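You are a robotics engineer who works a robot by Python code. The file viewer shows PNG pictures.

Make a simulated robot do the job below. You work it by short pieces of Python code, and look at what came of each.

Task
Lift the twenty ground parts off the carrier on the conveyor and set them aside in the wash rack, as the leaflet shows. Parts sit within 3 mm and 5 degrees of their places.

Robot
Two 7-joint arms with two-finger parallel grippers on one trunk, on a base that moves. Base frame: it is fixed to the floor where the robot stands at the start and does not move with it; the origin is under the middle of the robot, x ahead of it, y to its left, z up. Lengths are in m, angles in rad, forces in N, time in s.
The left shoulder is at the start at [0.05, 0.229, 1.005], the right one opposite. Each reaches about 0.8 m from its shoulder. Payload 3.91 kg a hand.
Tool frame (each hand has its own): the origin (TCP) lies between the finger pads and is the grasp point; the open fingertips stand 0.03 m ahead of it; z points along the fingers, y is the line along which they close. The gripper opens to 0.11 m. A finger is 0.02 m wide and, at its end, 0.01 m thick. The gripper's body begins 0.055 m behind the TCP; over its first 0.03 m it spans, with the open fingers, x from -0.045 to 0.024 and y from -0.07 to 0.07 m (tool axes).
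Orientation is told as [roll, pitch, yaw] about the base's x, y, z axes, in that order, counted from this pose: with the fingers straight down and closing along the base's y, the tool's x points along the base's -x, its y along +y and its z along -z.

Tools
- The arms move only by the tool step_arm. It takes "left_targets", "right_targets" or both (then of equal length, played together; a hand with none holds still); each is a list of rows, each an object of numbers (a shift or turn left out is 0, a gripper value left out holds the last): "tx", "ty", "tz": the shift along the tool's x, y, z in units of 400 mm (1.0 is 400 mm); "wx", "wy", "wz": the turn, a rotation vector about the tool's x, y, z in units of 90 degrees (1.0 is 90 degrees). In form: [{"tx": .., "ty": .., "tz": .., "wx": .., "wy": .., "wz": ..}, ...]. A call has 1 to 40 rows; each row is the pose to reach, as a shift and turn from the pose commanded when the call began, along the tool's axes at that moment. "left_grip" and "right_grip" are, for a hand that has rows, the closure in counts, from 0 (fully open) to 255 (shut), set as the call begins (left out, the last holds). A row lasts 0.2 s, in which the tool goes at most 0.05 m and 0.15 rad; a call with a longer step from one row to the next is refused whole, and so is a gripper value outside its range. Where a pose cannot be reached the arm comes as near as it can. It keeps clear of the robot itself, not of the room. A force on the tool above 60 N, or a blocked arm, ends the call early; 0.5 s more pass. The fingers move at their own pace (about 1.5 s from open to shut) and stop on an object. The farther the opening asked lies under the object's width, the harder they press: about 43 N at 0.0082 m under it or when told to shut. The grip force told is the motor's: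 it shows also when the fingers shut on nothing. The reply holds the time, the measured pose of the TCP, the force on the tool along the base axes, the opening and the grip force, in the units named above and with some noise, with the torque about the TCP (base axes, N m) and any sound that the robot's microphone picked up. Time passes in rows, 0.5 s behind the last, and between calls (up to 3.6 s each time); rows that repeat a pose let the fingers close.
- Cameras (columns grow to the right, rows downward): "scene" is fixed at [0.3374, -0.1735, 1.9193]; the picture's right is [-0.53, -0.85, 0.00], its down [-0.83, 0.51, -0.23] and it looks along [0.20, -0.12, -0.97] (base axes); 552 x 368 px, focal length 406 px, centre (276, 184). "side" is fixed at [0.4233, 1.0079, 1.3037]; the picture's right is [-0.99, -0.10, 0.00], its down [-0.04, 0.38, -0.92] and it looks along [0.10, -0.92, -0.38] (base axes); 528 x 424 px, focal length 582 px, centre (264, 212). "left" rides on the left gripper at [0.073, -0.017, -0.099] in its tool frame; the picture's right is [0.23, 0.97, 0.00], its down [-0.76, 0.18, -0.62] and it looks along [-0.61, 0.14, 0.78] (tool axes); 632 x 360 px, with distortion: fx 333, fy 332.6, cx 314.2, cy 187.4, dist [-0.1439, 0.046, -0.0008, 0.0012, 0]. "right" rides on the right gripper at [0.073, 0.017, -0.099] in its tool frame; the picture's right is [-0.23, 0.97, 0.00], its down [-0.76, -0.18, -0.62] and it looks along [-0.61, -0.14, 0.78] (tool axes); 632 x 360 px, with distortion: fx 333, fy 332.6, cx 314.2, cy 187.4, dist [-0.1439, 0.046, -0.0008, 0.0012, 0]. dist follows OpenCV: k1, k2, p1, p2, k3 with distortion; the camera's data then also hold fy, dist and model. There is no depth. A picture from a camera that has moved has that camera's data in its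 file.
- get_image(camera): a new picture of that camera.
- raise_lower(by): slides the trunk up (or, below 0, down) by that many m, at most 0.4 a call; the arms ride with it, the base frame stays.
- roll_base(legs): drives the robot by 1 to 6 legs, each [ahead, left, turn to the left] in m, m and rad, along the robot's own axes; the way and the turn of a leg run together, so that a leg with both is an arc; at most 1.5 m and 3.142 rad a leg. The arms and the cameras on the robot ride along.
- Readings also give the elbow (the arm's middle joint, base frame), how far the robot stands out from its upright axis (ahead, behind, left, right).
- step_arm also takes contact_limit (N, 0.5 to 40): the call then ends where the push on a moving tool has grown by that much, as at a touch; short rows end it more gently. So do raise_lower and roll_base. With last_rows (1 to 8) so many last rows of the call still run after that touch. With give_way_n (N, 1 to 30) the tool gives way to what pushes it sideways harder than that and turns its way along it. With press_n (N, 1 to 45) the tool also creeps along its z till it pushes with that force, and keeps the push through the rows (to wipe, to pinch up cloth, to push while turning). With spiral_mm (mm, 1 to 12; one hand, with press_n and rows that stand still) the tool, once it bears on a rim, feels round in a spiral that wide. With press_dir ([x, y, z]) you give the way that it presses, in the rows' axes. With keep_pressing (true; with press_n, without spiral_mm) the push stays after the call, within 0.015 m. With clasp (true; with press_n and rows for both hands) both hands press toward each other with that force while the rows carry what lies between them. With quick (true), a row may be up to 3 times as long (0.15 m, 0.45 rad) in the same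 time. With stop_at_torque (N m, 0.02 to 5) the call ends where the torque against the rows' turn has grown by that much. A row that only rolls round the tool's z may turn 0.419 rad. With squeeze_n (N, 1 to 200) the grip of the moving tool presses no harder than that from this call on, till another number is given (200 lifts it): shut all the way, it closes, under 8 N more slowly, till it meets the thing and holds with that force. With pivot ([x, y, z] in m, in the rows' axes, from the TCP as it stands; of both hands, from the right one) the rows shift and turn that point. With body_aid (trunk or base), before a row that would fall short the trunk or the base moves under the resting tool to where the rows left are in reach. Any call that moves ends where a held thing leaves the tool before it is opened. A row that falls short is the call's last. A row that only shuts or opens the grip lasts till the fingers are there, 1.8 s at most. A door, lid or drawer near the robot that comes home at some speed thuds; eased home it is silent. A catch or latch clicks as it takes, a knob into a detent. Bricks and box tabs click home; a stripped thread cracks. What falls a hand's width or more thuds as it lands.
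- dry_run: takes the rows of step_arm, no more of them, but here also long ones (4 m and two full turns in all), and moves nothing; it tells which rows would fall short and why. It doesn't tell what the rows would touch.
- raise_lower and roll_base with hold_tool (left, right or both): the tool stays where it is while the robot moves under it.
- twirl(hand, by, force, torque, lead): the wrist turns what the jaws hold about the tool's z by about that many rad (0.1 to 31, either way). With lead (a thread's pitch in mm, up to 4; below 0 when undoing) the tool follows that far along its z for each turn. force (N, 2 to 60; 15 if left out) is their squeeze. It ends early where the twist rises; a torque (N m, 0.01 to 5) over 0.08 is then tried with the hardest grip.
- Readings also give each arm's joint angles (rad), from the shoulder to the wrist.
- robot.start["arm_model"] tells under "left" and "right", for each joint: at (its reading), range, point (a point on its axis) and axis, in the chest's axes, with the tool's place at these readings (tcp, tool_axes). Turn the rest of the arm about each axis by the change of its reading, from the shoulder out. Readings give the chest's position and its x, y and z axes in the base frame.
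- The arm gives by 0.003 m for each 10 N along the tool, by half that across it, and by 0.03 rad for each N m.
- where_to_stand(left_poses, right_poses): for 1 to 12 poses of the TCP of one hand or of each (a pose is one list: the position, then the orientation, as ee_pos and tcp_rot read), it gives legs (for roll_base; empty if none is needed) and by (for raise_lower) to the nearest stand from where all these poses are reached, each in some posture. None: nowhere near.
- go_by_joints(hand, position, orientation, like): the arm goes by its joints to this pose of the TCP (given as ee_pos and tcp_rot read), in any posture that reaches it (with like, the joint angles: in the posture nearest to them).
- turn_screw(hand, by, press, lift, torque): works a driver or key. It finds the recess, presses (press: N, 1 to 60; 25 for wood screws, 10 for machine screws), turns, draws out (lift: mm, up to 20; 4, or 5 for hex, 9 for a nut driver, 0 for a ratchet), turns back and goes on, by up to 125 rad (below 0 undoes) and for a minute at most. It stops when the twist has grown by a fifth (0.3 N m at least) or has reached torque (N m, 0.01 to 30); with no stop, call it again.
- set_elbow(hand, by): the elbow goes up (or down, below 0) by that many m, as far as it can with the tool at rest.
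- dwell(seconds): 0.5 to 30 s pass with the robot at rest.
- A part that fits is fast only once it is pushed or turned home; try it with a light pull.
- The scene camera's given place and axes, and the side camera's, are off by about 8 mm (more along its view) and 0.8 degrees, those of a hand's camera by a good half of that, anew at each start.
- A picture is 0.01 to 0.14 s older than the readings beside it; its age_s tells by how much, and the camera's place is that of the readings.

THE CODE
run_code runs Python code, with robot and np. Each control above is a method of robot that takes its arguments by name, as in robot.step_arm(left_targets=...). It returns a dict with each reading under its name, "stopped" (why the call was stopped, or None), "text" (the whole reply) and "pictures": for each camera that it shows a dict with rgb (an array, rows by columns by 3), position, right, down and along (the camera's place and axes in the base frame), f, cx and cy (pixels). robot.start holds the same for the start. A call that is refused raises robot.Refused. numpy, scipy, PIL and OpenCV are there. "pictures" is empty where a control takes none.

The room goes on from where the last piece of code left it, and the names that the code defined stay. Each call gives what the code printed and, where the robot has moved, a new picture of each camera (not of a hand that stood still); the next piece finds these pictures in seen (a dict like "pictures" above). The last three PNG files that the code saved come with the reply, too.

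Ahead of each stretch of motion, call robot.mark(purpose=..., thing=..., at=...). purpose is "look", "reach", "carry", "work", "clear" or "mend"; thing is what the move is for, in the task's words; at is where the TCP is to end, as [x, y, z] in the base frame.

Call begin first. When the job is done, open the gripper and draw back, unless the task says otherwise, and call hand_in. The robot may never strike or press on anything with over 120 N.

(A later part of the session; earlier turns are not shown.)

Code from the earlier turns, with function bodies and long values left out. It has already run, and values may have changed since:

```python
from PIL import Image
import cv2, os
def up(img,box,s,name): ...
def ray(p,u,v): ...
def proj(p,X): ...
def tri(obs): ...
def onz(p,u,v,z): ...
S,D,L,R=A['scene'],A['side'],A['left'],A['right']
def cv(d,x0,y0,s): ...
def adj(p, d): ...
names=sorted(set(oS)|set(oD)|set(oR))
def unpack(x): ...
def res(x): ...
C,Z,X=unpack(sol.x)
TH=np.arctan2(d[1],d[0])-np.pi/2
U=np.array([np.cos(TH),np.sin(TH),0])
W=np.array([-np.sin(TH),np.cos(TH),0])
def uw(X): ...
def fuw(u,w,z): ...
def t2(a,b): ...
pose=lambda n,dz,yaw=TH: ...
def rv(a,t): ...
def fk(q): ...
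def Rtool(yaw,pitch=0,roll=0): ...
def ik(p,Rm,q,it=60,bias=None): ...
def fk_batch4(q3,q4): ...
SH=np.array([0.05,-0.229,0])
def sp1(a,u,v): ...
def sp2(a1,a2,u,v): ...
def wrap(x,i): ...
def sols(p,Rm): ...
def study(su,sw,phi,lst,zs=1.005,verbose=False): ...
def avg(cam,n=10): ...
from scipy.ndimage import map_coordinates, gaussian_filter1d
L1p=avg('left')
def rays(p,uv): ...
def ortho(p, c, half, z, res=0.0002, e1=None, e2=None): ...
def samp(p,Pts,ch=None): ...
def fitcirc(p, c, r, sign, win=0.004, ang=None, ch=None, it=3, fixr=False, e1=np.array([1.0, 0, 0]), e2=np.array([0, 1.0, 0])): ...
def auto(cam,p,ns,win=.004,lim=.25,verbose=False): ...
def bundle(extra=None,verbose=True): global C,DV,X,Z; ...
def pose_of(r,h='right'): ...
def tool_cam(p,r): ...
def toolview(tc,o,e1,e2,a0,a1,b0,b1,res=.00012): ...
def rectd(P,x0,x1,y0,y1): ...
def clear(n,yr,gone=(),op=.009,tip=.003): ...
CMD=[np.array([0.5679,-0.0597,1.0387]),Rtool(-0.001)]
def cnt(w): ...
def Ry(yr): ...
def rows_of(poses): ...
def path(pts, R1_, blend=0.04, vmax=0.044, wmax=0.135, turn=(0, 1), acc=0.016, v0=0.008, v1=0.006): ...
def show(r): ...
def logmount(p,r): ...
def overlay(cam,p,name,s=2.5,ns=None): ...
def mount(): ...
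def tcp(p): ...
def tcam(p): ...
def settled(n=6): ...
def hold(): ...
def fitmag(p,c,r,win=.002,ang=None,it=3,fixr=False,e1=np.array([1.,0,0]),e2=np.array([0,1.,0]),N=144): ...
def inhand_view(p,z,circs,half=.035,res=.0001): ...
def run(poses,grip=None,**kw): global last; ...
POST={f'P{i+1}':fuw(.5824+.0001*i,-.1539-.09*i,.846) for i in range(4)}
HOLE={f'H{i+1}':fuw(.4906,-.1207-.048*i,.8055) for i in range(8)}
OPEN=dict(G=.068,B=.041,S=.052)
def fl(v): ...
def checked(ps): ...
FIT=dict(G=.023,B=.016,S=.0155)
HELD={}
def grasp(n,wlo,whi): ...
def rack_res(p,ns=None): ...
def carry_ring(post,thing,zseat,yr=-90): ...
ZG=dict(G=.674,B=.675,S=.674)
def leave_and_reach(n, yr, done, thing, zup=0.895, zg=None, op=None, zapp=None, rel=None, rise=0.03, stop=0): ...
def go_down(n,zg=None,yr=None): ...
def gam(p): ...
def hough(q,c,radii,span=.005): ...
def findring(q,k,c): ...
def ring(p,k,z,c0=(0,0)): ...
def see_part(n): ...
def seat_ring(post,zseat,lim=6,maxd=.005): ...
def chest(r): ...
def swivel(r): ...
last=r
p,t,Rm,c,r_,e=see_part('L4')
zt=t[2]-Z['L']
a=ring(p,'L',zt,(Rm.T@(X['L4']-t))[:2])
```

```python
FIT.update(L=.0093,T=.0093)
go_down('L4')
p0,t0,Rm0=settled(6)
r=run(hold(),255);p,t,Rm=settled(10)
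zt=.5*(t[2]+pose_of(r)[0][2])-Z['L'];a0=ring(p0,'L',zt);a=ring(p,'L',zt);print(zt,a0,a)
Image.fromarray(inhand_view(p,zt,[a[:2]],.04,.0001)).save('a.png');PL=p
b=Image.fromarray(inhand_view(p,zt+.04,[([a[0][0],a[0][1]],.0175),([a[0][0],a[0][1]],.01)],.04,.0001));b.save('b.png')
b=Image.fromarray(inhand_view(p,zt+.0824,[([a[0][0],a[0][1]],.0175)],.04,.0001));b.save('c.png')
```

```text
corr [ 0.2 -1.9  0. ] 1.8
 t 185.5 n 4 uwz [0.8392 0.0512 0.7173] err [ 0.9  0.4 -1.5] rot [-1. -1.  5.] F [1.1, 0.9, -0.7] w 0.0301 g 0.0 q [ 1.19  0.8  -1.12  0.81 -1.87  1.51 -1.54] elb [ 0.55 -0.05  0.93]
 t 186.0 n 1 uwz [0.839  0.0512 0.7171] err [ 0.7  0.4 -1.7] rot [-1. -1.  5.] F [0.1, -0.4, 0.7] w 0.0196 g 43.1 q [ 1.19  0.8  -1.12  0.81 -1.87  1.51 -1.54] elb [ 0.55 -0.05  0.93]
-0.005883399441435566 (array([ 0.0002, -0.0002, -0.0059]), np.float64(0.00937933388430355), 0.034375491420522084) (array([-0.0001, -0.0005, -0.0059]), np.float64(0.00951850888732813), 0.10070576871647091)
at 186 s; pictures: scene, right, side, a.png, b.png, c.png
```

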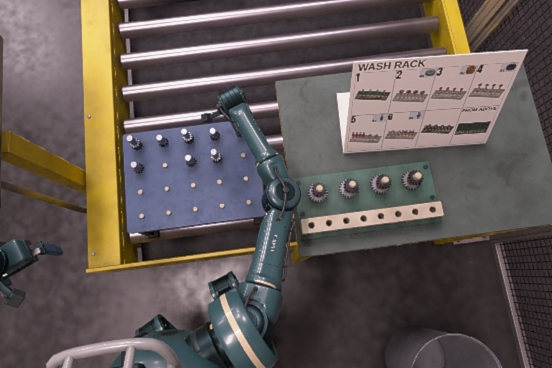

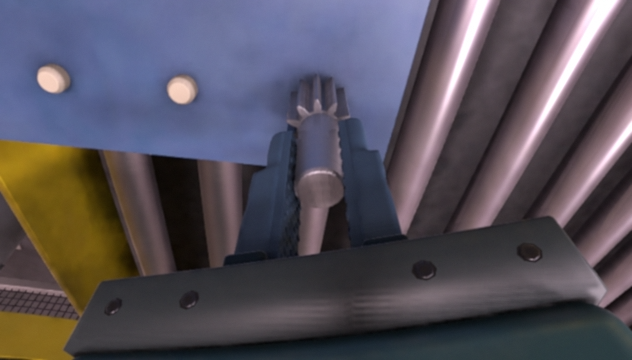

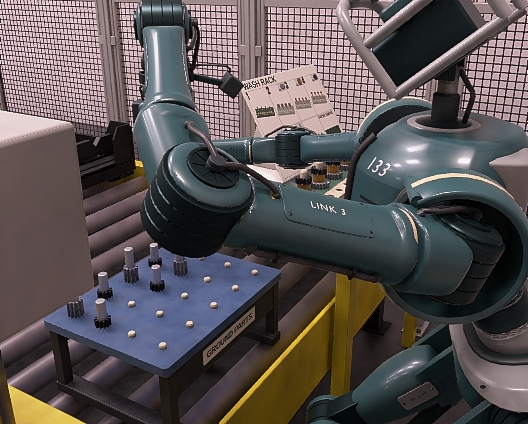

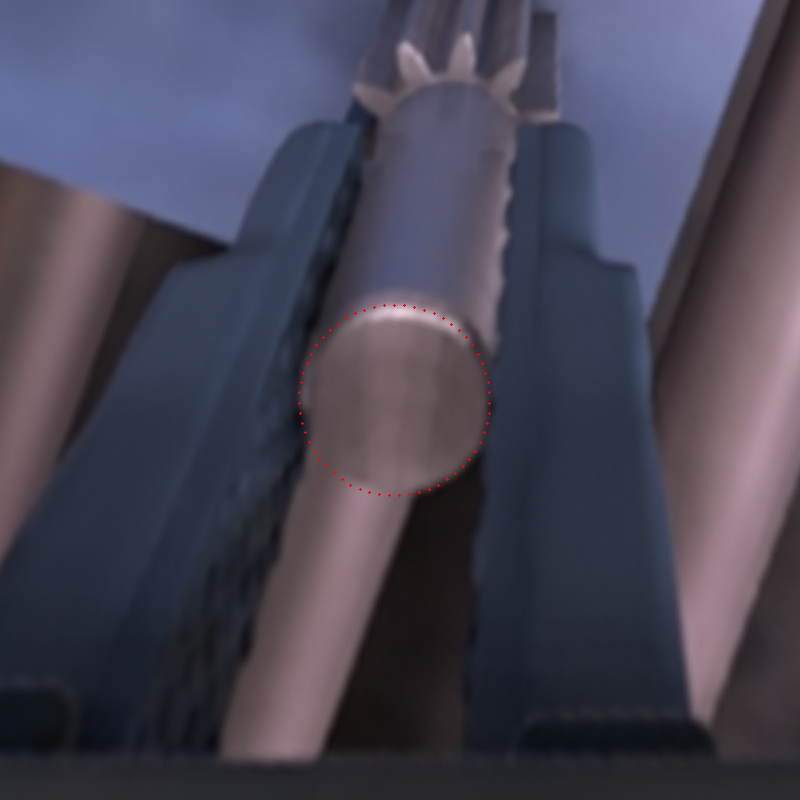

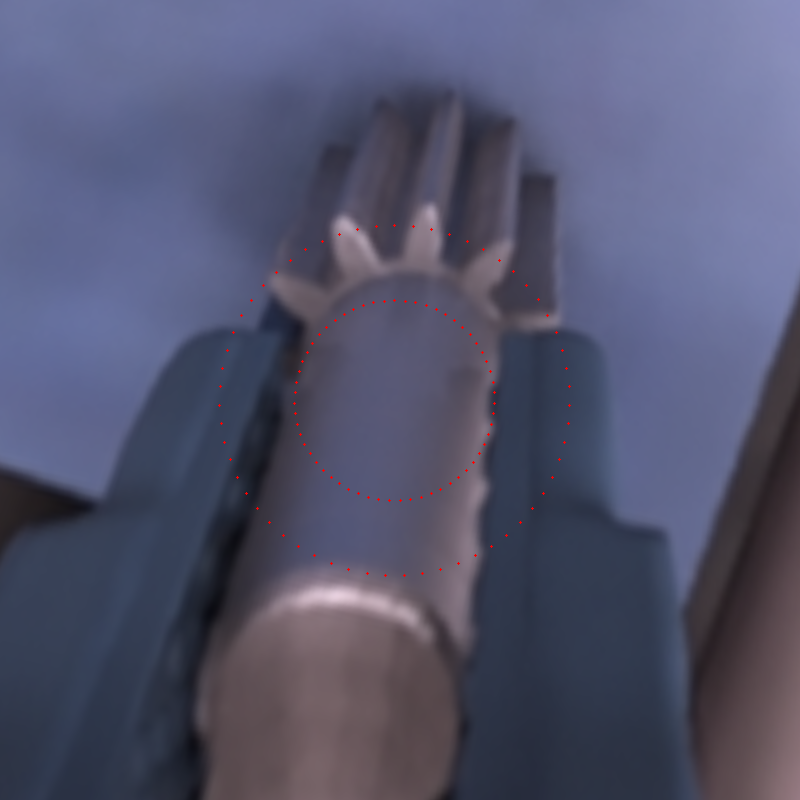

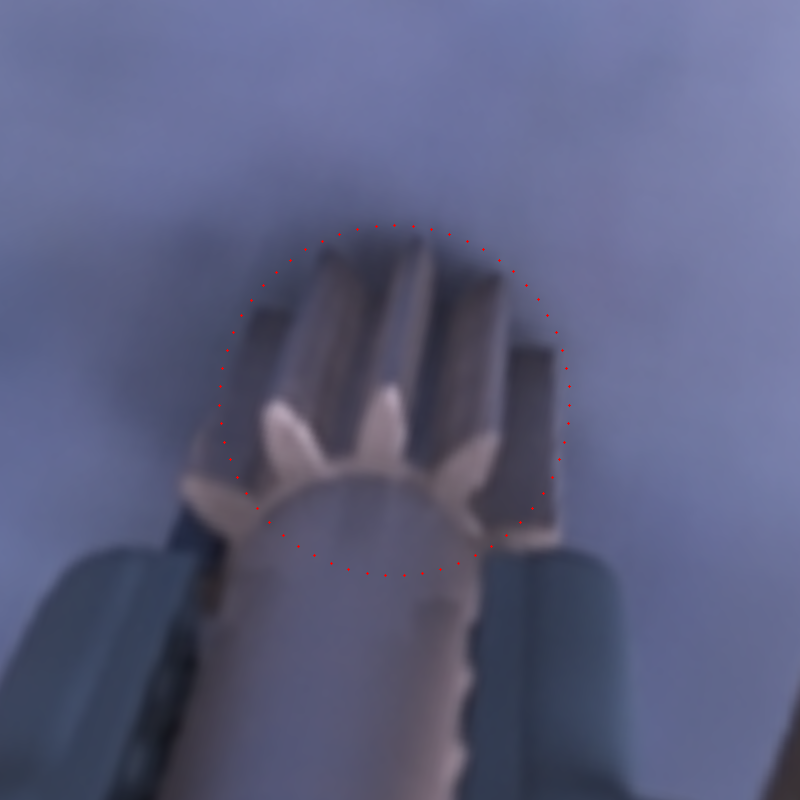

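```python
HL=dict(L=Z['L']-.640,T=Z['T']-.640)
def note_shaft(n,p0,r):
    p,t,Rm=settled(6);logmount(p,r);t0=tcp(p0)[0]
    zt=np.mean([t[2],t0[2],pose_of(r)[0][2]])-Z[n[0]];a0=ring(p0,n[0],zt);a=ring(p,n[0],zt)
    ax=Rm.T@[0,0,-1.];ax[1]=0
    c=np.array([.5*(a0[0][0]+a[0][0]),-.0003,zt]);HELD.update(n=n,c=c,ax=ax,seen=a[0]);print('  before',a0[0],'in hand',a[0],round(a[1],5),'axis',ax)
def tip_tool(): return HELD['c']+HELD['ax']*(HL[HELD['n'][0]]+.02)
def carry_shaft(h,thing,yr=-90,go=True):
    k=HELD['n'][0];zb=HELD['c'][2]+HL[k];c0=CMD[0].copy();tp=tip_tool()
    tg=np.r_[(HOLE[h]-Ry(yr)@[tp[0],tp[1],0])[:2],.8055+zb+HOV];ztr=.862+STUB+zb;w=uw(tg)[1]
    pts=[c0+[0,0,.16],fuw(.61,min(-.01,uw(c0)[1]-.06),ztr)];bl=[.09,.09]
    if w<-.2: pts.append(fuw(.545,w+.04,ztr));bl.append(.045)
    pts.append(tg+[0,0,.02]);bl.append(.015)
    ps=path(pts+[tg],Ry(yr),blend=bl,turn=(.2,.85),v0=.005,acc=.012);checked(ps)
    robot.mark(purpose='carry',thing=thing,at=fl(np.r_[tg[:2],.8055+zb]))
    r=run(ps);assert r['stopped'] is None
STUB=.03;HOV=.042
note_shaft('L4',p0,r);carry_shaft('H3','long pinion shaft')
p,t,Rm=settled(10);print(ring(p,'L',HELD['c'][2]));overlay('right',p,'a.png',ns=[n for n in names if n[0] in 'HPs'])
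up(avg('side')['rgb'],(270,80,400,220),8,'b.png');up(avg('scene')['rgb'],(200,105,280,185),10,'c.png')
```

```text
before [ 0.0004 -0.0002 -0.006 ] in hand [ 0.0001 -0.0005 -0.006 ] 0.0095 axis [0.0009 0.     1.    ]
 t 190.3 n 18 uwz [ 0.4913 -0.2171  0.9225] err [ 0.4 -0.  -1.4] rot [3. 2. 3.] F [0.6, -0.6, -2.4] w 0.0195 g 42.8 q [ 1.22  2.36 -1.14  1.98 -1.27  1.64 -1.46] elb [ 0.19 -0.23  1.09]
(array([ 0.0005, -0.0003, -0.006 ]), np.float64(0.009151813431708025), 0.048474642925294936)
at 190 s; pictures: scene, right, side, a.png, b.png, c.png
```

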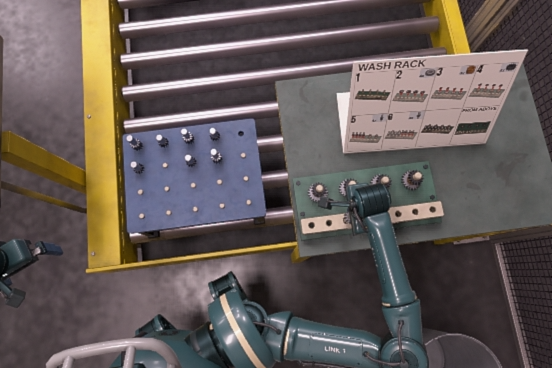

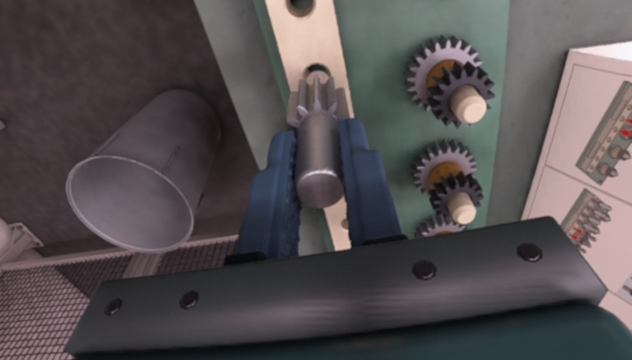

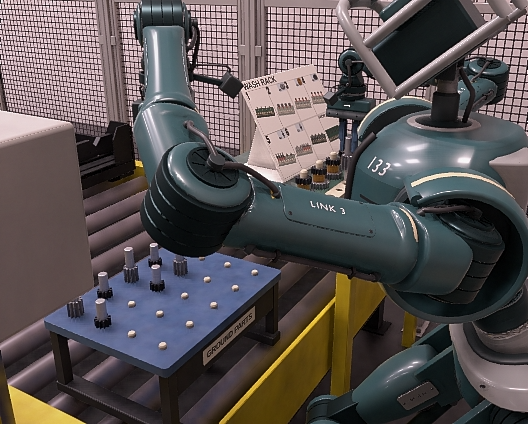

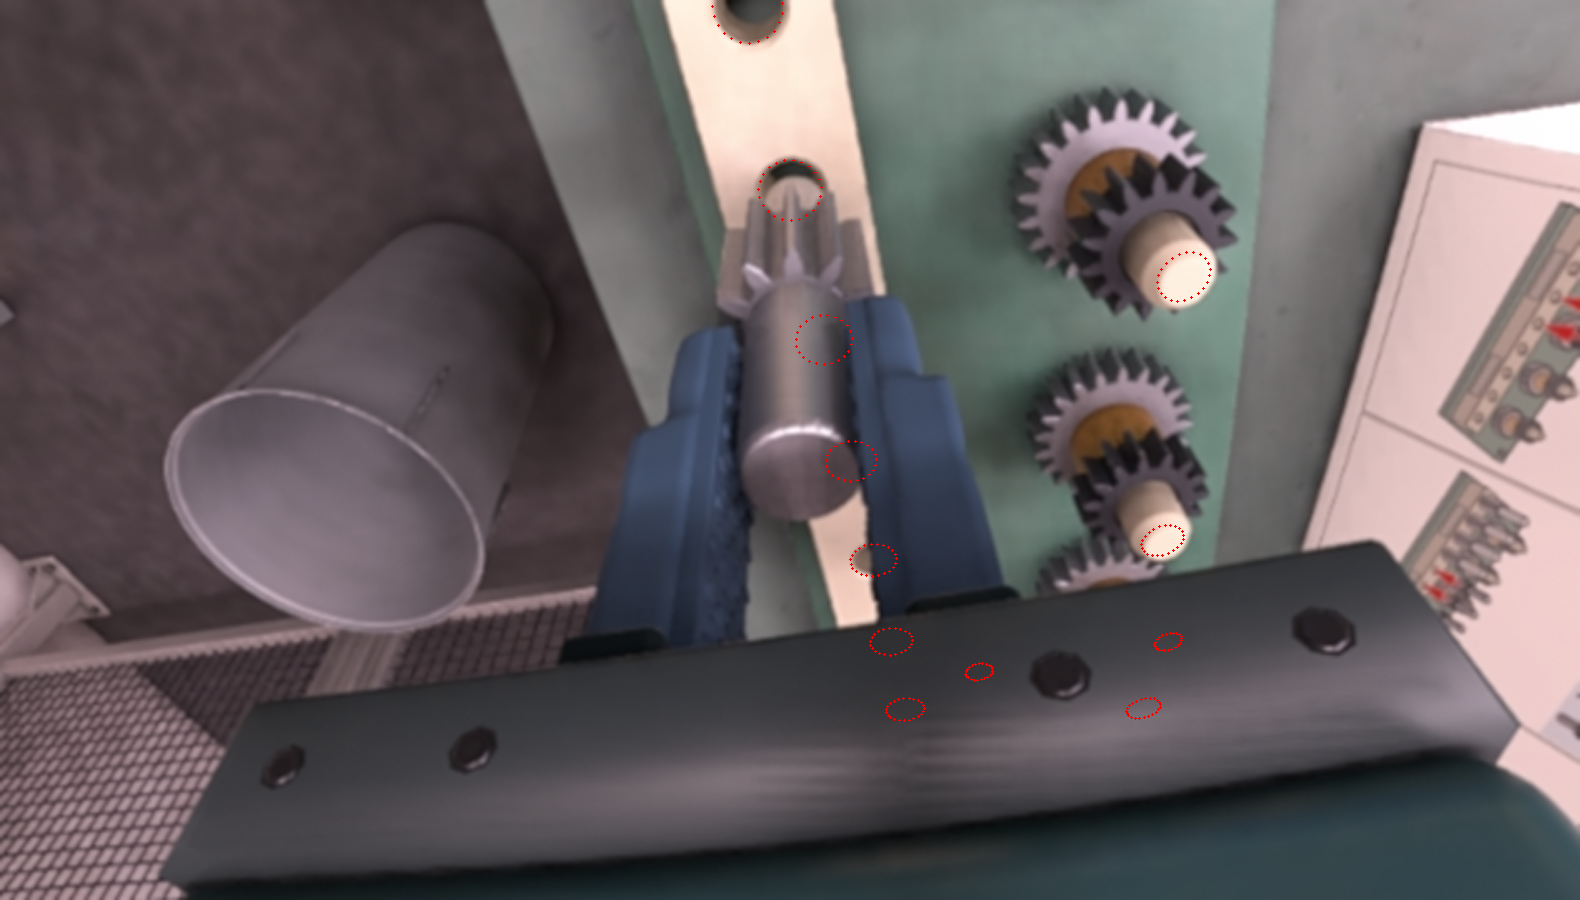

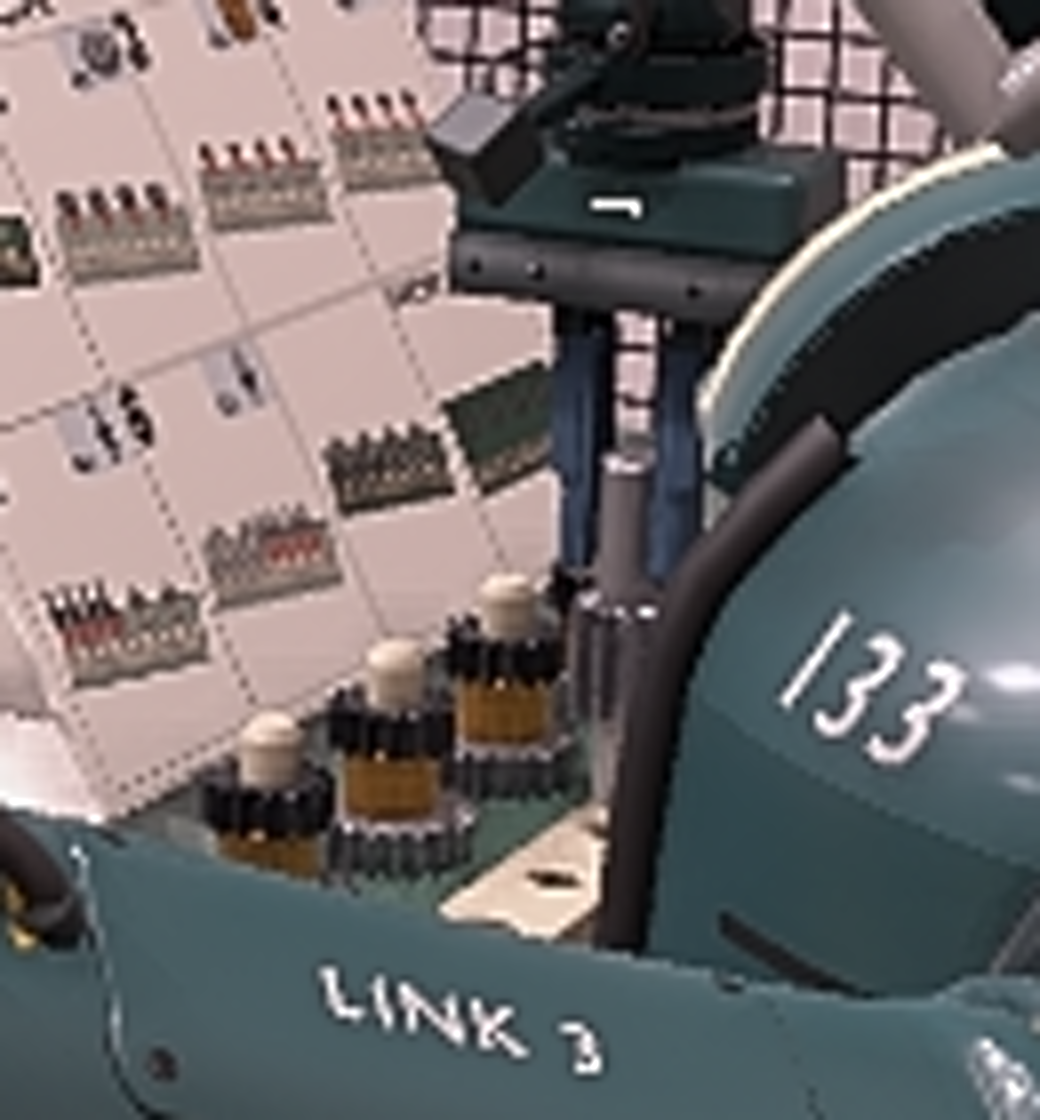

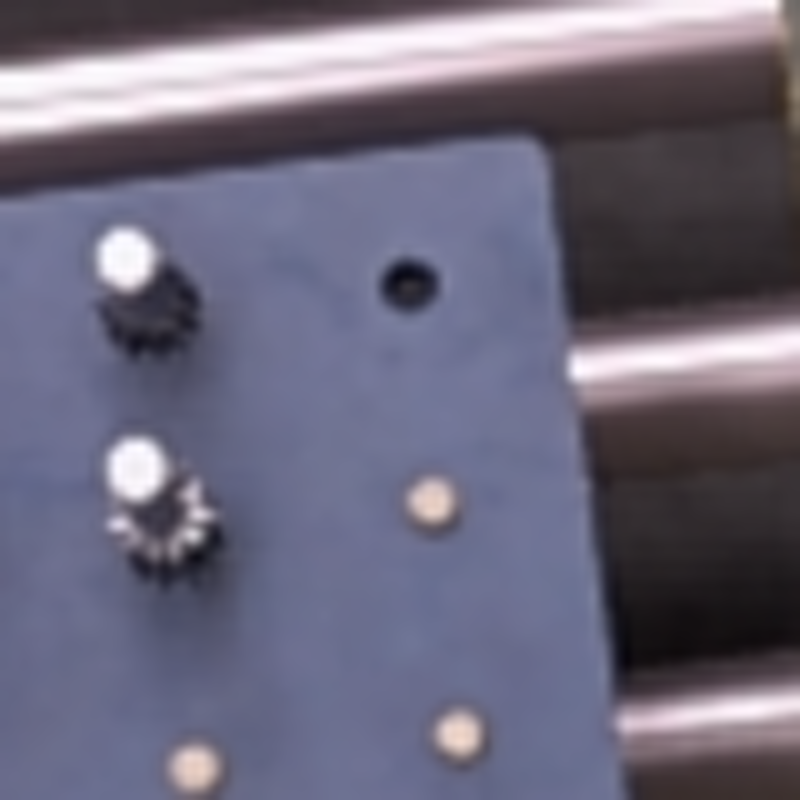

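```python
def arc(mid,half,n=50): return mid+np.radians(np.linspace(-half,half,n))
AW=TH+np.pi/2
def hole_seen(p,h,verbose=True):
    q=adj(p,C['right']);i=int(h[1]);out=[]
    c,r_,e=fitcirc(q,HOLE[h],.0085,1,.0025,ang=arc(AW,75),fixr=True);out.append((h,uw(c-HOLE[h])[:2],e))
    for n in POST:
        u_,v_=proj(q,POST[n])[0]
        if 420<u_<610 and 15<v_<215 and (POST[n]-q['position'])@q['along']>.05:
            c,r_,e=fitcirc(q,POST[n],.0092,-1,.002,ang=arc(TH-.6,60),fixr=True)
    if i>1 and f'H{i-1}' not in FILLED:
        n=f'H{i-1}';c,r_,e=fitcirc(q,HOLE[n],.0085,1,.0025,ang=arc(AW+np.pi,85),fixr=True);out.append((n,uw(c-HOLE[n])[:2],e))
    if verbose: print('  holes',[(n,(d*1e3).round(1),round(e,2)) for n,d,e in out])
    return out
FILLED=set()
hs=hole_seen(p,'H3');q=adj(p,C['right'])
tp=t+Rm@tip_tool();print('tip',uw(tp),'hole',uw(HOLE['H3']))
zb=HELD['c'][2]+HL['L']
ims=[ortho(q,HOLE['H3'],.02,.8055,.00006)]
ims[0][333,::3]=(255,0,0);ims[0][::3,333]=(255,0,0)
for t_ in np.linspace(0,6.283,40): cv2.circle(ims[0],(int(333+(.0085*np.cos(t_)-hs[0][1][1])/.00006),int(333+(.0085*np.sin(t_)-hs[0][1][0])/.00006)),1,(0,255,0),-1)
ims.append(inhand_view(p,zb+.029,[(HELD['c'],.0075)],.02,.00006))
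n_=min(i.shape[0] for i in ims);Image.fromarray(np.hstack([i[:n_] for i in ims])).save('a.png')
print(fitcirc(tcam(p),[0,0,zb+.029],.0075,-1,.002,ang=arc(0,60),fixr=True))
```

```text
holes [('H3', array([1.1, 0.5]), 0.1), ('H2', array([0.5, 0.3]), 0.04)]
tip [ 0.4921 -0.2169  0.8254] hole [ 0.4906 -0.2167  0.8055]
(array([ 0.001 , -0.0003,  0.1054]), 0.0075, 0.059217634219956794)
at 190 s; pictures: a.png
```

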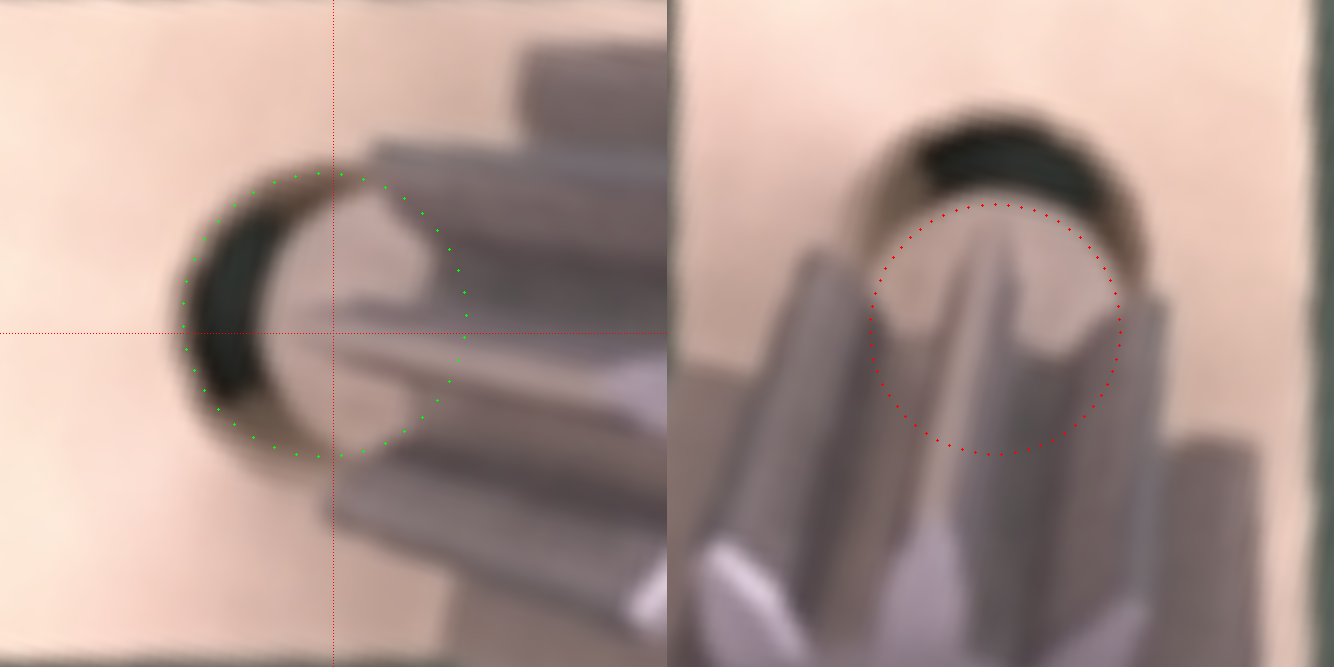

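```python
def seat_shaft(h,lim=8,maxd=.005):
    k=HELD['n'][0];p,t,Rm=settled(8);logmount(p,last);zb=HELD['c'][2]+HL[k]
    top=ring(p,k,HELD['c'][2])[0];hs=hole_seen(p,h);good=[d for n,d,e in hs if e<.2];assert good
    m=np.mean(good,0);assert np.linalg.norm(top-HELD['seen'])<.0015,(top,HELD['seen'])
    st=fitcirc(tcam(p),[HELD['c'][0],-.0003,zb+.029],.008,-1,.002,ang=arc(0,60),fixr=True)
    tp=tip_tool();d=HOLE[h]+fuw(*m,0)-(t+Rm@tp);d[2]=0
    print('  top',top,'stub',st[0],round(st[2],2),'tip model',tp,'corr',(uw(d)*1e3).round(1));assert np.linalg.norm(d)<maxd
    c0=CMD[0].copy();dz=c0[2]-.5*(t[2]+pose_of(last)[0][2]);xy=(c0+d)[:2]
    r=run(path([np.r_[xy,c0[2]-.004],np.r_[xy,.8055+zb-.005+dz]],CMD[1],blend=.002,vmax=.006),contact_limit=lim)
    p,t,Rm=settled(4);zz=.5*(t[2]+pose_of(r)[0][2])-zb
    print('  teeth at',round(zz,4),'want .8055; top in hand',ring(p,k,HELD['c'][2])[0],'torque',r['right_wrist_torque'])
    if zz<.808: FILLED.add(h)
    return zz
seat_shaft('H3')
```

```text
holes [('H3', array([1. , 0.5]), 0.12), ('H2', array([0.5, 0.3]), 0.04)]
  top [ 0.0005 -0.0003 -0.006 ] stub [ 0.0005 -0.0003  0.1054] 0.06 tip model [ 0.0003 -0.0003  0.0964] corr [-0.7  0.6  0. ]
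 t 192.8 n 8 uwz [ 0.4915 -0.2174  0.8828] err [ 1.3 -1.  -0.1] rot [1. 3. 3.] F [-0.5, -0.7, -1.8] w 0.0195 g 43.4 q [ 1.25  2.36 -1.27  2.02 -1.34  1.54 -1.45] elb [ 0.19 -0.23  1.08]
  STOP: stopped in row 8 (right hand): the force on the tool changed by as much as was asked; the commanded pose now l
  teeth at 0.8064 want .8055; top in hand [ 0.0004 -0.0003 -0.006 ] torque [-0.02, 0.03, 0.0]
at 193 s; pictures: scene, right, side
```

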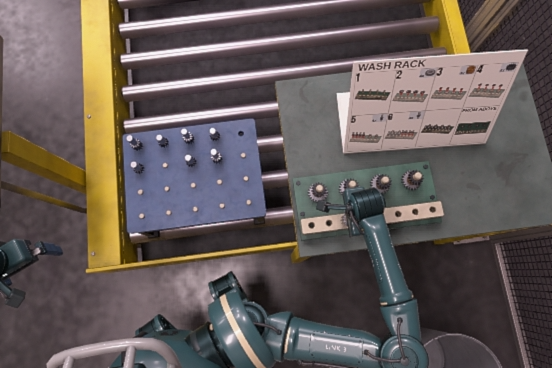

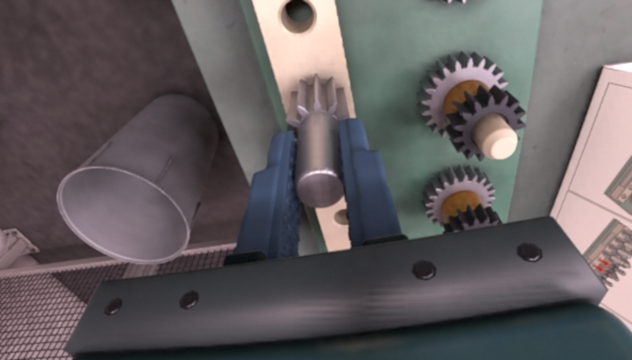

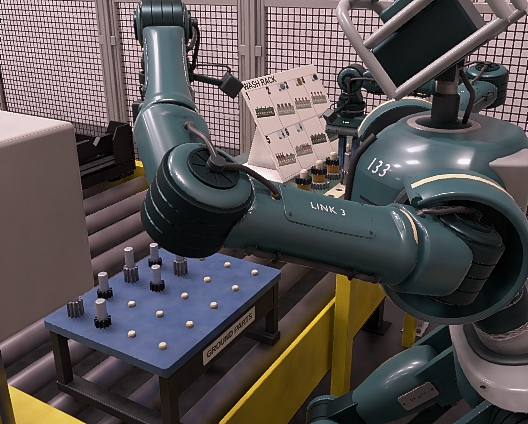

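```python
def armgap(ps,sw=108):
    B_,Rb=chest(last);S_=B_+Rb@SH;ob=[(POST[k],.012) for k in POST]+[(HOLE[h]+[0,0,.083 if int(h[1])<5 else .058],.01) for h in FILLED];best=(9,None)
    for t,Rm in ps:
        w=t-Rm[:,2]*.19;d=np.linalg.norm(w-S_);a=(w-S_)/d;z=np.array([0,0,1.])-a*a[2];z/=np.linalg.norm(z)
        x=(d*d+.311**2-.301**2)/(2*d);e=S_+a*x+np.sqrt(max(.311**2-x*x,0))*(rv(a,np.radians(sw))@z)
        for o,r_ in ob:
            g=np.linalg.norm(e-o)-.065
            for A_,B2,rr in((S_,e,.05),(e,w,.045)):
                s=np.clip((o-A_)@(B2-A_)/((B2-A_)@(B2-A_)),0,1);g=min(g,np.linalg.norm(A_+s*(B2-A_)-o)-rr)
            if g-r_<best[0]: best=(round(g-r_,3),uw(e).round(2),uw(o).round(2))
    return best
def reach_shaft_path(n,yr,start_up=True):
    c0=CMD[0].copy();k=n[0];tg=np.r_[X[n][:2],ZG[k]+.046];u0,w0,_=uw(c0);pts=[];bl=[]
    if start_up:
        pts.append(np.r_[c0[:2],.955]);bl.append(.022)
        if w0<-.2: pts.append(fuw(.545,-.15,.955));bl.append(.05)
        pts.append(fuw(.63,.0 if uw(tg)[1]<.3 else .1,.95));bl.append(.08)
    pts.append(np.r_[tg[:2],.885]);bl.append(.08)
    return path(pts+[tg],Ry(yr),blend=bl,turn=(.25,.8),v1=.004),tg
def leave_shaft_reach(n,yr,done,thing):
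    ps,tg=reach_shaft_path(n,yr);checked(ps);g=armgap(ps+[(tg-[0,0,.046],Ry(yr))]);print('  arm gap',g);assert g[0]>.012
    robot.mark(purpose='clear',thing=done,at=fl(np.r_[CMD[0][:2],.955]))
    run(hold(),cnt(.030))
    robot.mark(purpose='reach',thing=thing,at=fl(tg-[0,0,.046]))
    r=run(ps);assert r['stopped'] is None
def grip_shaft(n):
    go_down(n);p0=avg('right',6);r=run(hold(),255);assert .017<r['right_width']<.022;note_shaft(n,p0,r)
leave_shaft_reach('L3',-65,'long pinion shaft','long pinion shaft')
grip_shaft('L3');carry_shaft('H2','long pinion shaft');seat_shaft('H2')
```

```text
arm gap (np.float64(0.037), array([ 0.54, -0.07,  0.9 ]), array([ 0.58, -0.15,  0.85]))
 t 193.4 n 1 uwz [ 0.4915 -0.2174  0.8829] err [ 1.3 -1.   0. ] rot [1. 3. 3.] F [-0.5, 0.3, 0.1] w 0.0303 g 0.2 q [ 1.25  2.36 -1.27  2.02 -1.34  1.54 -1.45] elb [ 0.19 -0.23  1.08]
 t 197.9 n 17 uwz [0.761  0.137  0.7622] err [ 0.4 -0.1 -0.8] rot [ 3.  2. -2.] F [0.1, 0.0, -0.3] w 0.0303 g 0.1 q [ 1.26  0.92 -1.26  1.36 -1.76  1.59 -1.16] elb [ 0.55 -0.08  0.95]
  corr [-0.9 -0.9  0. ] 0.8
 t 199.1 n 4 uwz [0.7597 0.1363 0.7174] err [ 0.   0.1 -0.4] rot [ 3.  2. -2.] F [-0.1, 0.3, 0.2] w 0.0303 g 0.1 q [ 1.18  0.9  -1.28  1.33 -1.79  1.49 -1.18] elb [ 0.55 -0.07  0.94]
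 t 199.9 n 1 uwz [0.7596 0.1356 0.7171] err [-0.1 -0.6 -0.7] rot [3. 0. 8.] F [0.6, 1.0, 0.3] w 0.0196 g 43.0 q [ 1.19  0.9  -1.28  1.33 -1.79  1.5  -1.18] elb [ 0.55 -0.07  0.94]
  before [-0.0008 -0.0001 -0.0055] in hand [ 0.0001 -0.0001 -0.0055] 0.0094 axis [-0.004  0.     1.   ]
 t 203.8 n 17 uwz [ 0.4921 -0.1685  0.9238] err [ 1.2 -0.5 -0.7] rot [ 4.  0. 10.] F [-0.5, -0.2, -2.9] w 0.0196 g 43.0 q [ 1.3   2.31 -1.1   2.12 -1.27  1.7  -1.28] elb [ 0.2  -0.24  1.07]
  holes [('H2', array([-0. , -0.6]), 0.43), ('H1', array([-0.3, -1.2]), 0.05)]
  top [ 0.0003 -0.0003 -0.0055] stub [-0.0002 -0.      0.106 ] 0.05 tip model [-0.0008 -0.0003  0.097 ] corr [-1.2 -0.2  0. ]
 t 206.3 n 8 uwz [ 0.4916 -0.1693  0.8827] err [ 2.  -1.2 -0.7] rot [ 4.  0. 10.] F [-0.2, 0.2, -2.1] w 0.0196 g 43.4 q [ 1.3   2.33 -1.24  2.16 -1.35  1.57 -1.28] elb [ 0.2  -0.24  1.07]
  STOP: stopped in row 8 (right hand): the force on the tool changed by as much as was asked; the commanded pose now l
  teeth at 0.8061 want .8055; top in hand [ 0.0002 -0.0004 -0.0055] torque [0.03, -0.01, 0.0]
at 206 s; pictures: scene, right, side
```

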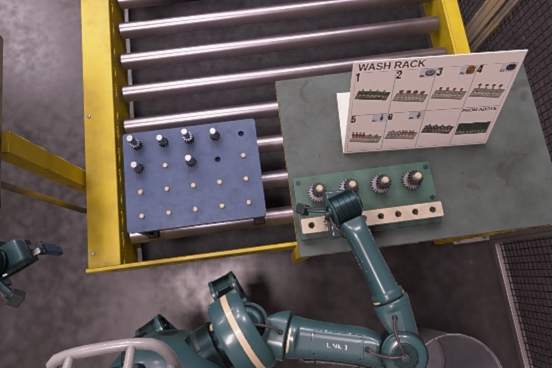

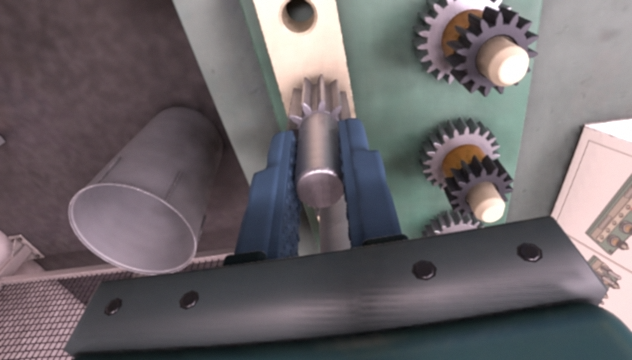

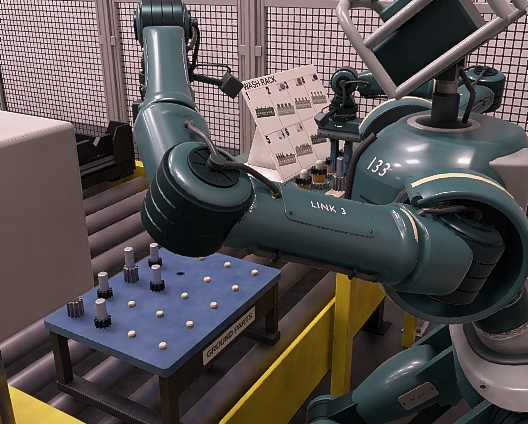

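```python
def edge1(q,o,along,nrm,ss,win=.003):
    # offset along nrm of a bright-to-dark edge through o
    rr=np.linspace(-win,win,61);v=samp(q,o+ss[:,None,None]*along+rr[None,:,None]*nrm)
    g=-gaussian_filter1d(v,2,axis=1,order=1,mode='nearest');e=rr[g.argmax(1)];return np.median(e),np.median(abs(e-np.median(e)))
def hole_seen(p,h,verbose=True):
    q=adj(p,C['right']);i=int(h[1]);H=HOLE[h];ss=np.linspace(.004,.018 if i==1 else .026,25)
    a,ea=edge1(q,H+.0202*U,W,U,ss);b,eb=edge1(q,H-.0202*U,W,-U,ss);du=(a-b)/2
    c,r_,e=fitcirc(q,H+du*U,.0085,1,.0025,ang=arc(AW,50),fixr=True);d=uw(c-H)[:2]
    # with u from the bar's edges, the rim gives w
    th=arc(AW,40,30);D_=np.c_[np.cos(th),np.sin(th),0*th];rr=np.linspace(-.0028,.0028,57)
    v=samp(q,H+du*U+.0085*D_[:,None]+rr[None,:,None]*W);g=gaussian_filter1d(v,2,axis=1,order=1,mode='nearest');ew=rr[g.argmax(1)];dw=np.median(ew)
    out=[(h,np.array([du,dw]),max(ea,eb,np.median(abs(ew-dw))*.7)*1e3)]
    if i>1 and f'H{i-1}' not in FILLED:
        n=f'H{i-1}';c,r_,e2=fitcirc(q,HOLE[n],.0085,1,.0025,ang=arc(AW+np.pi,85),fixr=True);out.append((n,uw(c-HOLE[n])[:2],e2))
    if verbose: print('  edges',round(a*1e3,2),round(b*1e3,2),'arc',(d*1e3).round(1),round(e,2),'holes',[(n,(d*1e3).round(1),round(e,2)) for n,d,e in out])
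    return out
hole_seen(p,'H3');hole_seen(avg('right',6),'H1')
for z in(.968,.924,.883): print(z,robot.dry_run(right_targets=rows_of([(np.r_[CMD[0][:2],.95],Ry(-90)),(np.r_[HOLE['H1'][:2],z],Ry(-90))]))['text'])
ps,tg=reach_shaft_path('L2',-55);print(robot.dry_run(right_targets=rows_of(ps+[(tg-[0,0,.046],Ry(-55))]))['text'],armgap(ps))
```

```text
edges 0.3 -0.6 arc [1.  0.5] 0.08 holes [('H3', array([0.4, 0.6]), np.float64(0.14))]
  edges 1.9 -0.7 arc [ 0.6 -1.2] 0.02 holes [('H1', array([ 1.3, -0.7]), np.float64(0.77))]
0.968 every row is in reach
0.924 every row is in reach
0.883 every row is in reach
every row is in reach (np.float64(0.04), array([ 0.49, -0.17,  1.  ]), array([ 0.49, -0.17,  0.89]))
at 206 s; pictures: scene, side
```

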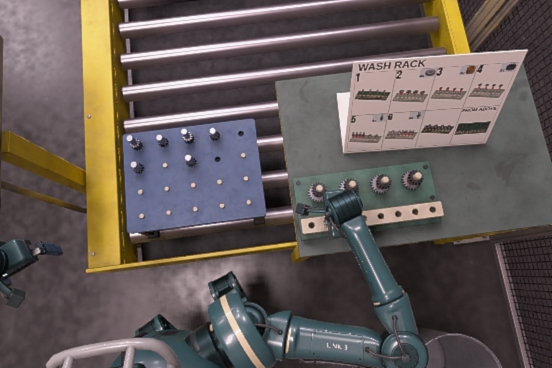

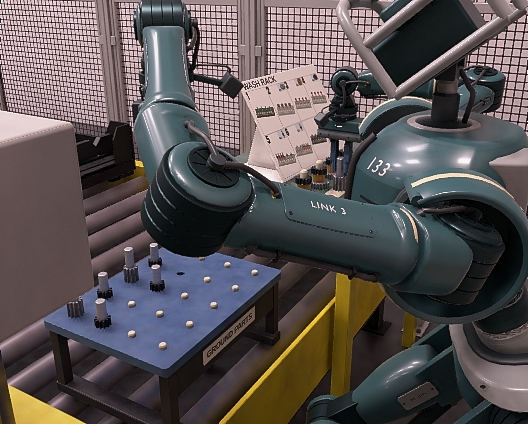

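```python
CMD[0]=CMD[0]+fuw(.0008,-.0005,0)
leave_shaft_reach('L2',-55,'long pinion shaft','long pinion shaft')
grip_shaft('L2');carry_shaft('H1','long pinion shaft');seat_shaft('H1')
```

```text
arm gap (np.float64(0.04), array([ 0.49, -0.17,  1.  ]), array([ 0.49, -0.17,  0.89]))
 t 206.9 n 1 uwz [ 0.4917 -0.1694  0.8828] err [ 1.2 -0.8 -0.6] rot [ 2. -1. -3.] F [-1.1, 0.7, -0.1] w 0.0305 g 0.1 q [ 1.3   2.33 -1.24  2.16 -1.35  1.57 -1.27] elb [ 0.2  -0.24  1.07]
 t 211.4 n 19 uwz [0.8393 0.2227 0.7621] err [ 1.3  0.4 -0.9] rot [-5.  3.  0.] F [0.5, -0.2, 0.5] w 0.0305 g 0.1 q [ 1.4   0.44 -1.34  0.62 -1.79  1.54 -1.58] elb [0.58 0.07 0.96]
  corr [ 0.5 -0.8  0. ] 1.4
 t 212.6 n 4 uwz [0.837  0.2217 0.7181] err [-1.5  0.3 -0.3] rot [-5.  3.  0.] F [0.7, 0.7, 0.8] w 0.0305 g 0.1 q [ 1.34  0.4  -1.35  0.54 -1.8   1.46 -1.63] elb [0.57 0.08 0.95]
 t 213.1 n 1 uwz [0.8372 0.2217 0.7183] err [-1.3  0.3 -0.1] rot [-5.  3.  0.] F [0.1, 0.6, 0.6] w 0.0195 g 42.9 q [ 1.34  0.4  -1.35  0.54 -1.8   1.46 -1.63] elb [0.57 0.08 0.94]
  before [-0.0012 -0.0002 -0.0042] in hand [-0.0008 -0.0003 -0.0042] 0.0092 axis [0.0026 0.     1.    ]
 t 219.1 n 19 uwz [ 0.4917 -0.12    0.9262] err [0.8 0.  0.4] rot [ 1. -4.  3.] F [-0.5, -0.1, -3.2] w 0.0195 g 43.3 q [ 1.27  2.26 -1.03  2.24 -1.23  1.69 -1.09] elb [ 0.22 -0.24  1.07]
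  edges -0.4 0.5 arc [-0.9  0. ] 0.12 holes [('H1', array([-0.4, -0.1]), np.float64(0.21))]
Traceback (most recent call last):
  File "code49", line 4, in <module>
    grip_shaft('L2');carry_shaft('H1','long pinion shaft');seat_shaft('H1')
                                                           ~~~~~~~~~~^^^^^^
  File "code46", line 4, in seat_shaft
    top=ring(p,k,HELD['c'][2])[0];hs=hole_seen(p,h);good=[d for n,d,e in hs if e<.2];assert good
                                                                                            ^^^^
AssertionError
at 219 s; pictures: scene, right, side
```

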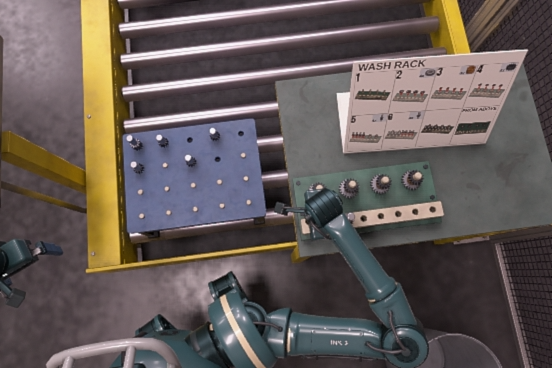

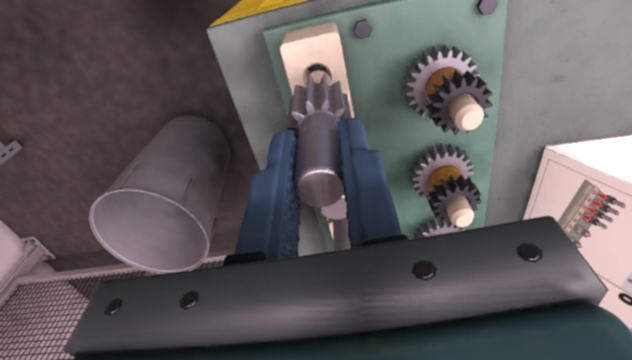

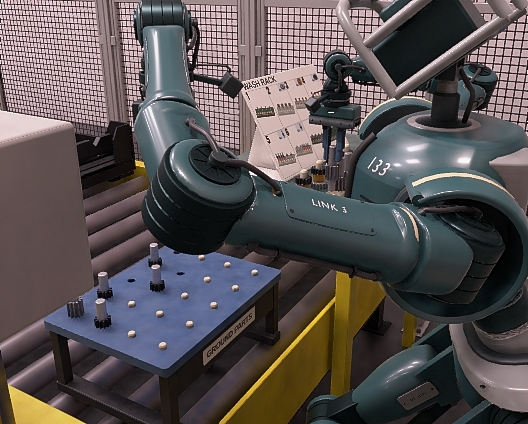

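```python
def seat_shaft(h,lim=8,maxd=.005):
    k=HELD['n'][0];p,t,Rm=settled(8);logmount(p,last);zb=HELD['c'][2]+HL[k]
    top=ring(p,k,HELD['c'][2])[0];hs=hole_seen(p,h);good=[d for n,d,e in hs if e<.35];assert good
    m=np.mean(good,0);assert np.linalg.norm(top-HELD['seen'])<.0015,(top,HELD['seen'])
    st=fitcirc(tcam(p),[HELD['c'][0],-.0003,zb+.029],.008,-1,.002,ang=arc(0,60),fixr=True)
    tp=tip_tool();tp0=tp.copy()
    if st[2]<.15 and np.linalg.norm((st[0]-tp)[:2])<.0015: tp[:2]=.5*(tp[:2]+st[0][:2])
    d=HOLE[h]+fuw(*m,0)-(t+Rm@tp);d[2]=0
    print('  top',top,'stub',st[0],round(st[2],2),'tip model',tp0,'corr',(uw(d)*1e3).round(1));assert np.linalg.norm(d)<maxd
    c0=CMD[0].copy();dz=c0[2]-.5*(t[2]+pose_of(last)[0][2]);xy=(c0+d)[:2]
    r=run(path([np.r_[xy,c0[2]-.004],np.r_[xy,.8055+zb-.005+dz]],CMD[1],blend=.002,vmax=.006),contact_limit=lim)
    p,t,Rm=settled(4);zz=.5*(t[2]+pose_of(r)[0][2])-zb
    print('  teeth at',round(zz,4),'want .8055; top in hand',ring(p,k,HELD['c'][2])[0],'torque',r['right_wrist_torque'])
    if zz<.808: FILLED.add(h)
    return zz
seat_shaft('H1')
```

```text
edges -0.4 0.5 arc [-0.1 -0.2] 0.23 holes [('H1', array([-0.4, -0.1]), np.float64(0.18))]
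  top [-0.0008 -0.0005 -0.0042] stub [-0.0002  0.      0.1073] 0.07 tip model [-0.0007 -0.0003  0.0983] corr [-1.   0.1  0. ]
 t 221.7 n 8 uwz [ 0.4907 -0.12    0.8846] err [ 0.8 -0.1 -0.3] rot [-1. -3.  3.] F [-0.1, 0.0, -2.6] w 0.0195 g 43.1 q [ 1.27  2.28 -1.18  2.28 -1.32  1.56 -1.1 ] elb [ 0.21 -0.24  1.07]
  STOP: stopped in row 8 (right hand): the force on the tool changed by as much as was asked; the commanded pose now l
  teeth at 0.8065 want .8055; top in hand [-0.0008 -0.0004 -0.0042] torque [-0.01, 0.04, 0.02]
at 222 s; pictures: scene, right, side
```

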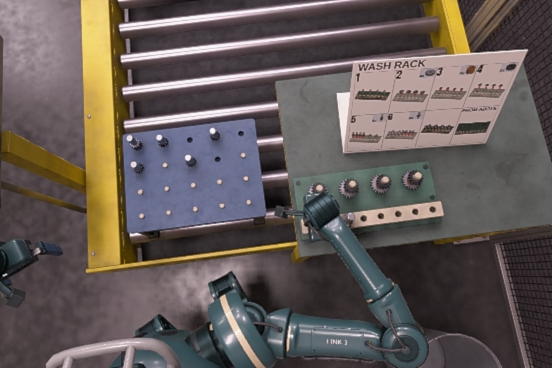

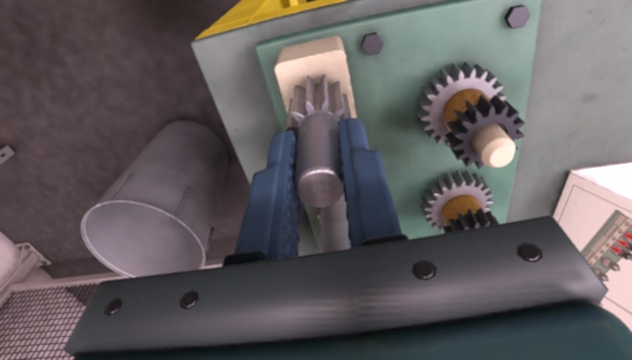

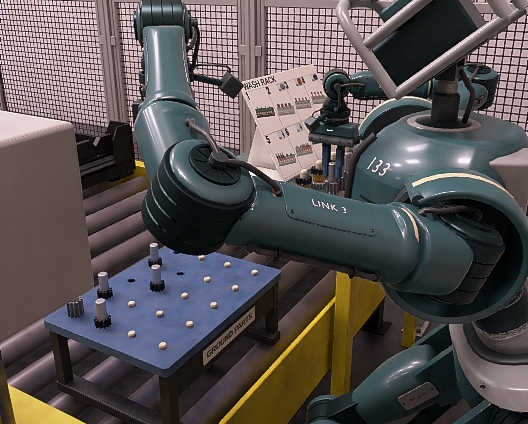

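```python
Sc,Dc=adj(S,C['scene']),adj(D,C['side']);Lc=adj(L1p,C['left'])
print('box top edge',uw(onz(Dc,215/3,372/3,1.104)),uw(onz(Dc,0,440/3,1.104)),'bottom',uw(onz(Dc,280/3,870/3,.833)),uw(onz(Dc,0,1020/3,.833)))
Xb,e=tri([(Dc,280/3,870/3),(Lc,420,195)]);print('box corner',uw(Xb),e)
sp=avg('scene');print('knee',[uw(onz(Sc,a,b,.4)).round(3) for a,b in((231,272),(210,283))])
up(sp['rgb'],(180,230,290,330),8,'a.png');up(L1p['rgb'],(200,80,520,290),4,'b.png')
lb=[('L1',.717,-30),('L1',.885,-30),('T2',.692,-40),('H4',.968,-90),('H4',.883,-90),('H5',.944,-90),('H5',.858,-90)]
study(.281,.20,24.5,lb,verbose=True)
lc=[('T1',.692,-30),('T1',.885,-30),('T4',.692,-60),('H6',.9,-90),('H7',.9,-90),('H8',.92,-90),('H8',.858,-90)]
study(.281,.08,24.5,lc,verbose=True)
```

```text
box top edge [0.6225 0.5241 1.104 ] [0.6099 0.6533 1.104 ] bottom [0.6163 0.53   0.833 ] [0.6267 0.6959 0.833 ]
box corner [0.4852 0.6459 0.9306] [0.0026, 0.0026]
knee [array([0.401, 0.158, 0.4  ]), array([0.372, 0.238, 0.4  ])]
L1 [ 1.52  0.35 -2.01  0.56 -1.2   1.29 -2.02] [0.59 0.24 0.98] 14
L1 [ 1.84  0.36 -2.09  0.62 -1.09  1.54 -2.01] [0.58 0.23 1.07] 34
T2 [ 1.43  0.6  -1.78  0.77 -1.45  1.29 -1.86] [0.59 0.16 0.96] 13
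H4 [ 0.89  2.29 -1.15  1.16 -1.13  1.63 -2.16] [ 0.25 -0.08  1.13] 10
H4 [ 1.    2.26 -1.38  1.28 -1.15  1.43 -2.13] [ 0.25 -0.09  1.11] 5
H5 [ 0.83  2.17 -1.23  0.89 -1.09  1.6  -2.35] [ 0.29 -0.09  1.12] 10
H5 [ 1.1   2.13 -1.46  1.   -1.2   1.46 -2.28] [ 0.28 -0.1   1.07] 4
(0.281, 0.2, 24.5) base 0.141 0.388 kneegap 0.033 L1:j4 0.53 L1:j6 0.46 T2:j6 0.72 H4:j2 0.28 H4:j2 0.30 H5:j2 0.40 H5:j2 0.44
T1 [ 1.4   0.21 -1.7   0.72 -1.56  1.34 -1.66] [0.57 0.17 0.95] 12
T1 [ 1.86  0.22 -2.01  0.82 -1.11  1.51 -1.67] [0.57 0.16 1.09] 25
T4 [ 1.43  0.72 -1.78  0.84 -1.45  1.28 -1.56] [0.58 0.01 0.97] 13
H6 [ 1.18  2.28 -1.3   1.39 -1.32  1.58 -2.  ] [ 0.23 -0.22  1.08] 7
H7 [ 1.17  2.19 -1.3   1.12 -1.34  1.61 -2.17] [ 0.26 -0.22  1.07] 6
H8 [ 0.64  2.09 -1.38  0.71 -0.8   1.5  -2.51] [ 0.32 -0.21  1.12] 11
H8 [ 0.76  2.05 -1.54  0.79 -0.81  1.36 -2.48] [ 0.32 -0.21  1.1 ] 6
(0.281, 0.08, 24.5) base 0.141 0.268 kneegap 0.033 T1:j2 0.61 T1:j6 0.50 T4:j6 0.73 H6:j2 0.28 H7:j2 0.38 H8:j2 0.47 H8:j2 0.51
at 222 s; pictures: a.png, b.png
```

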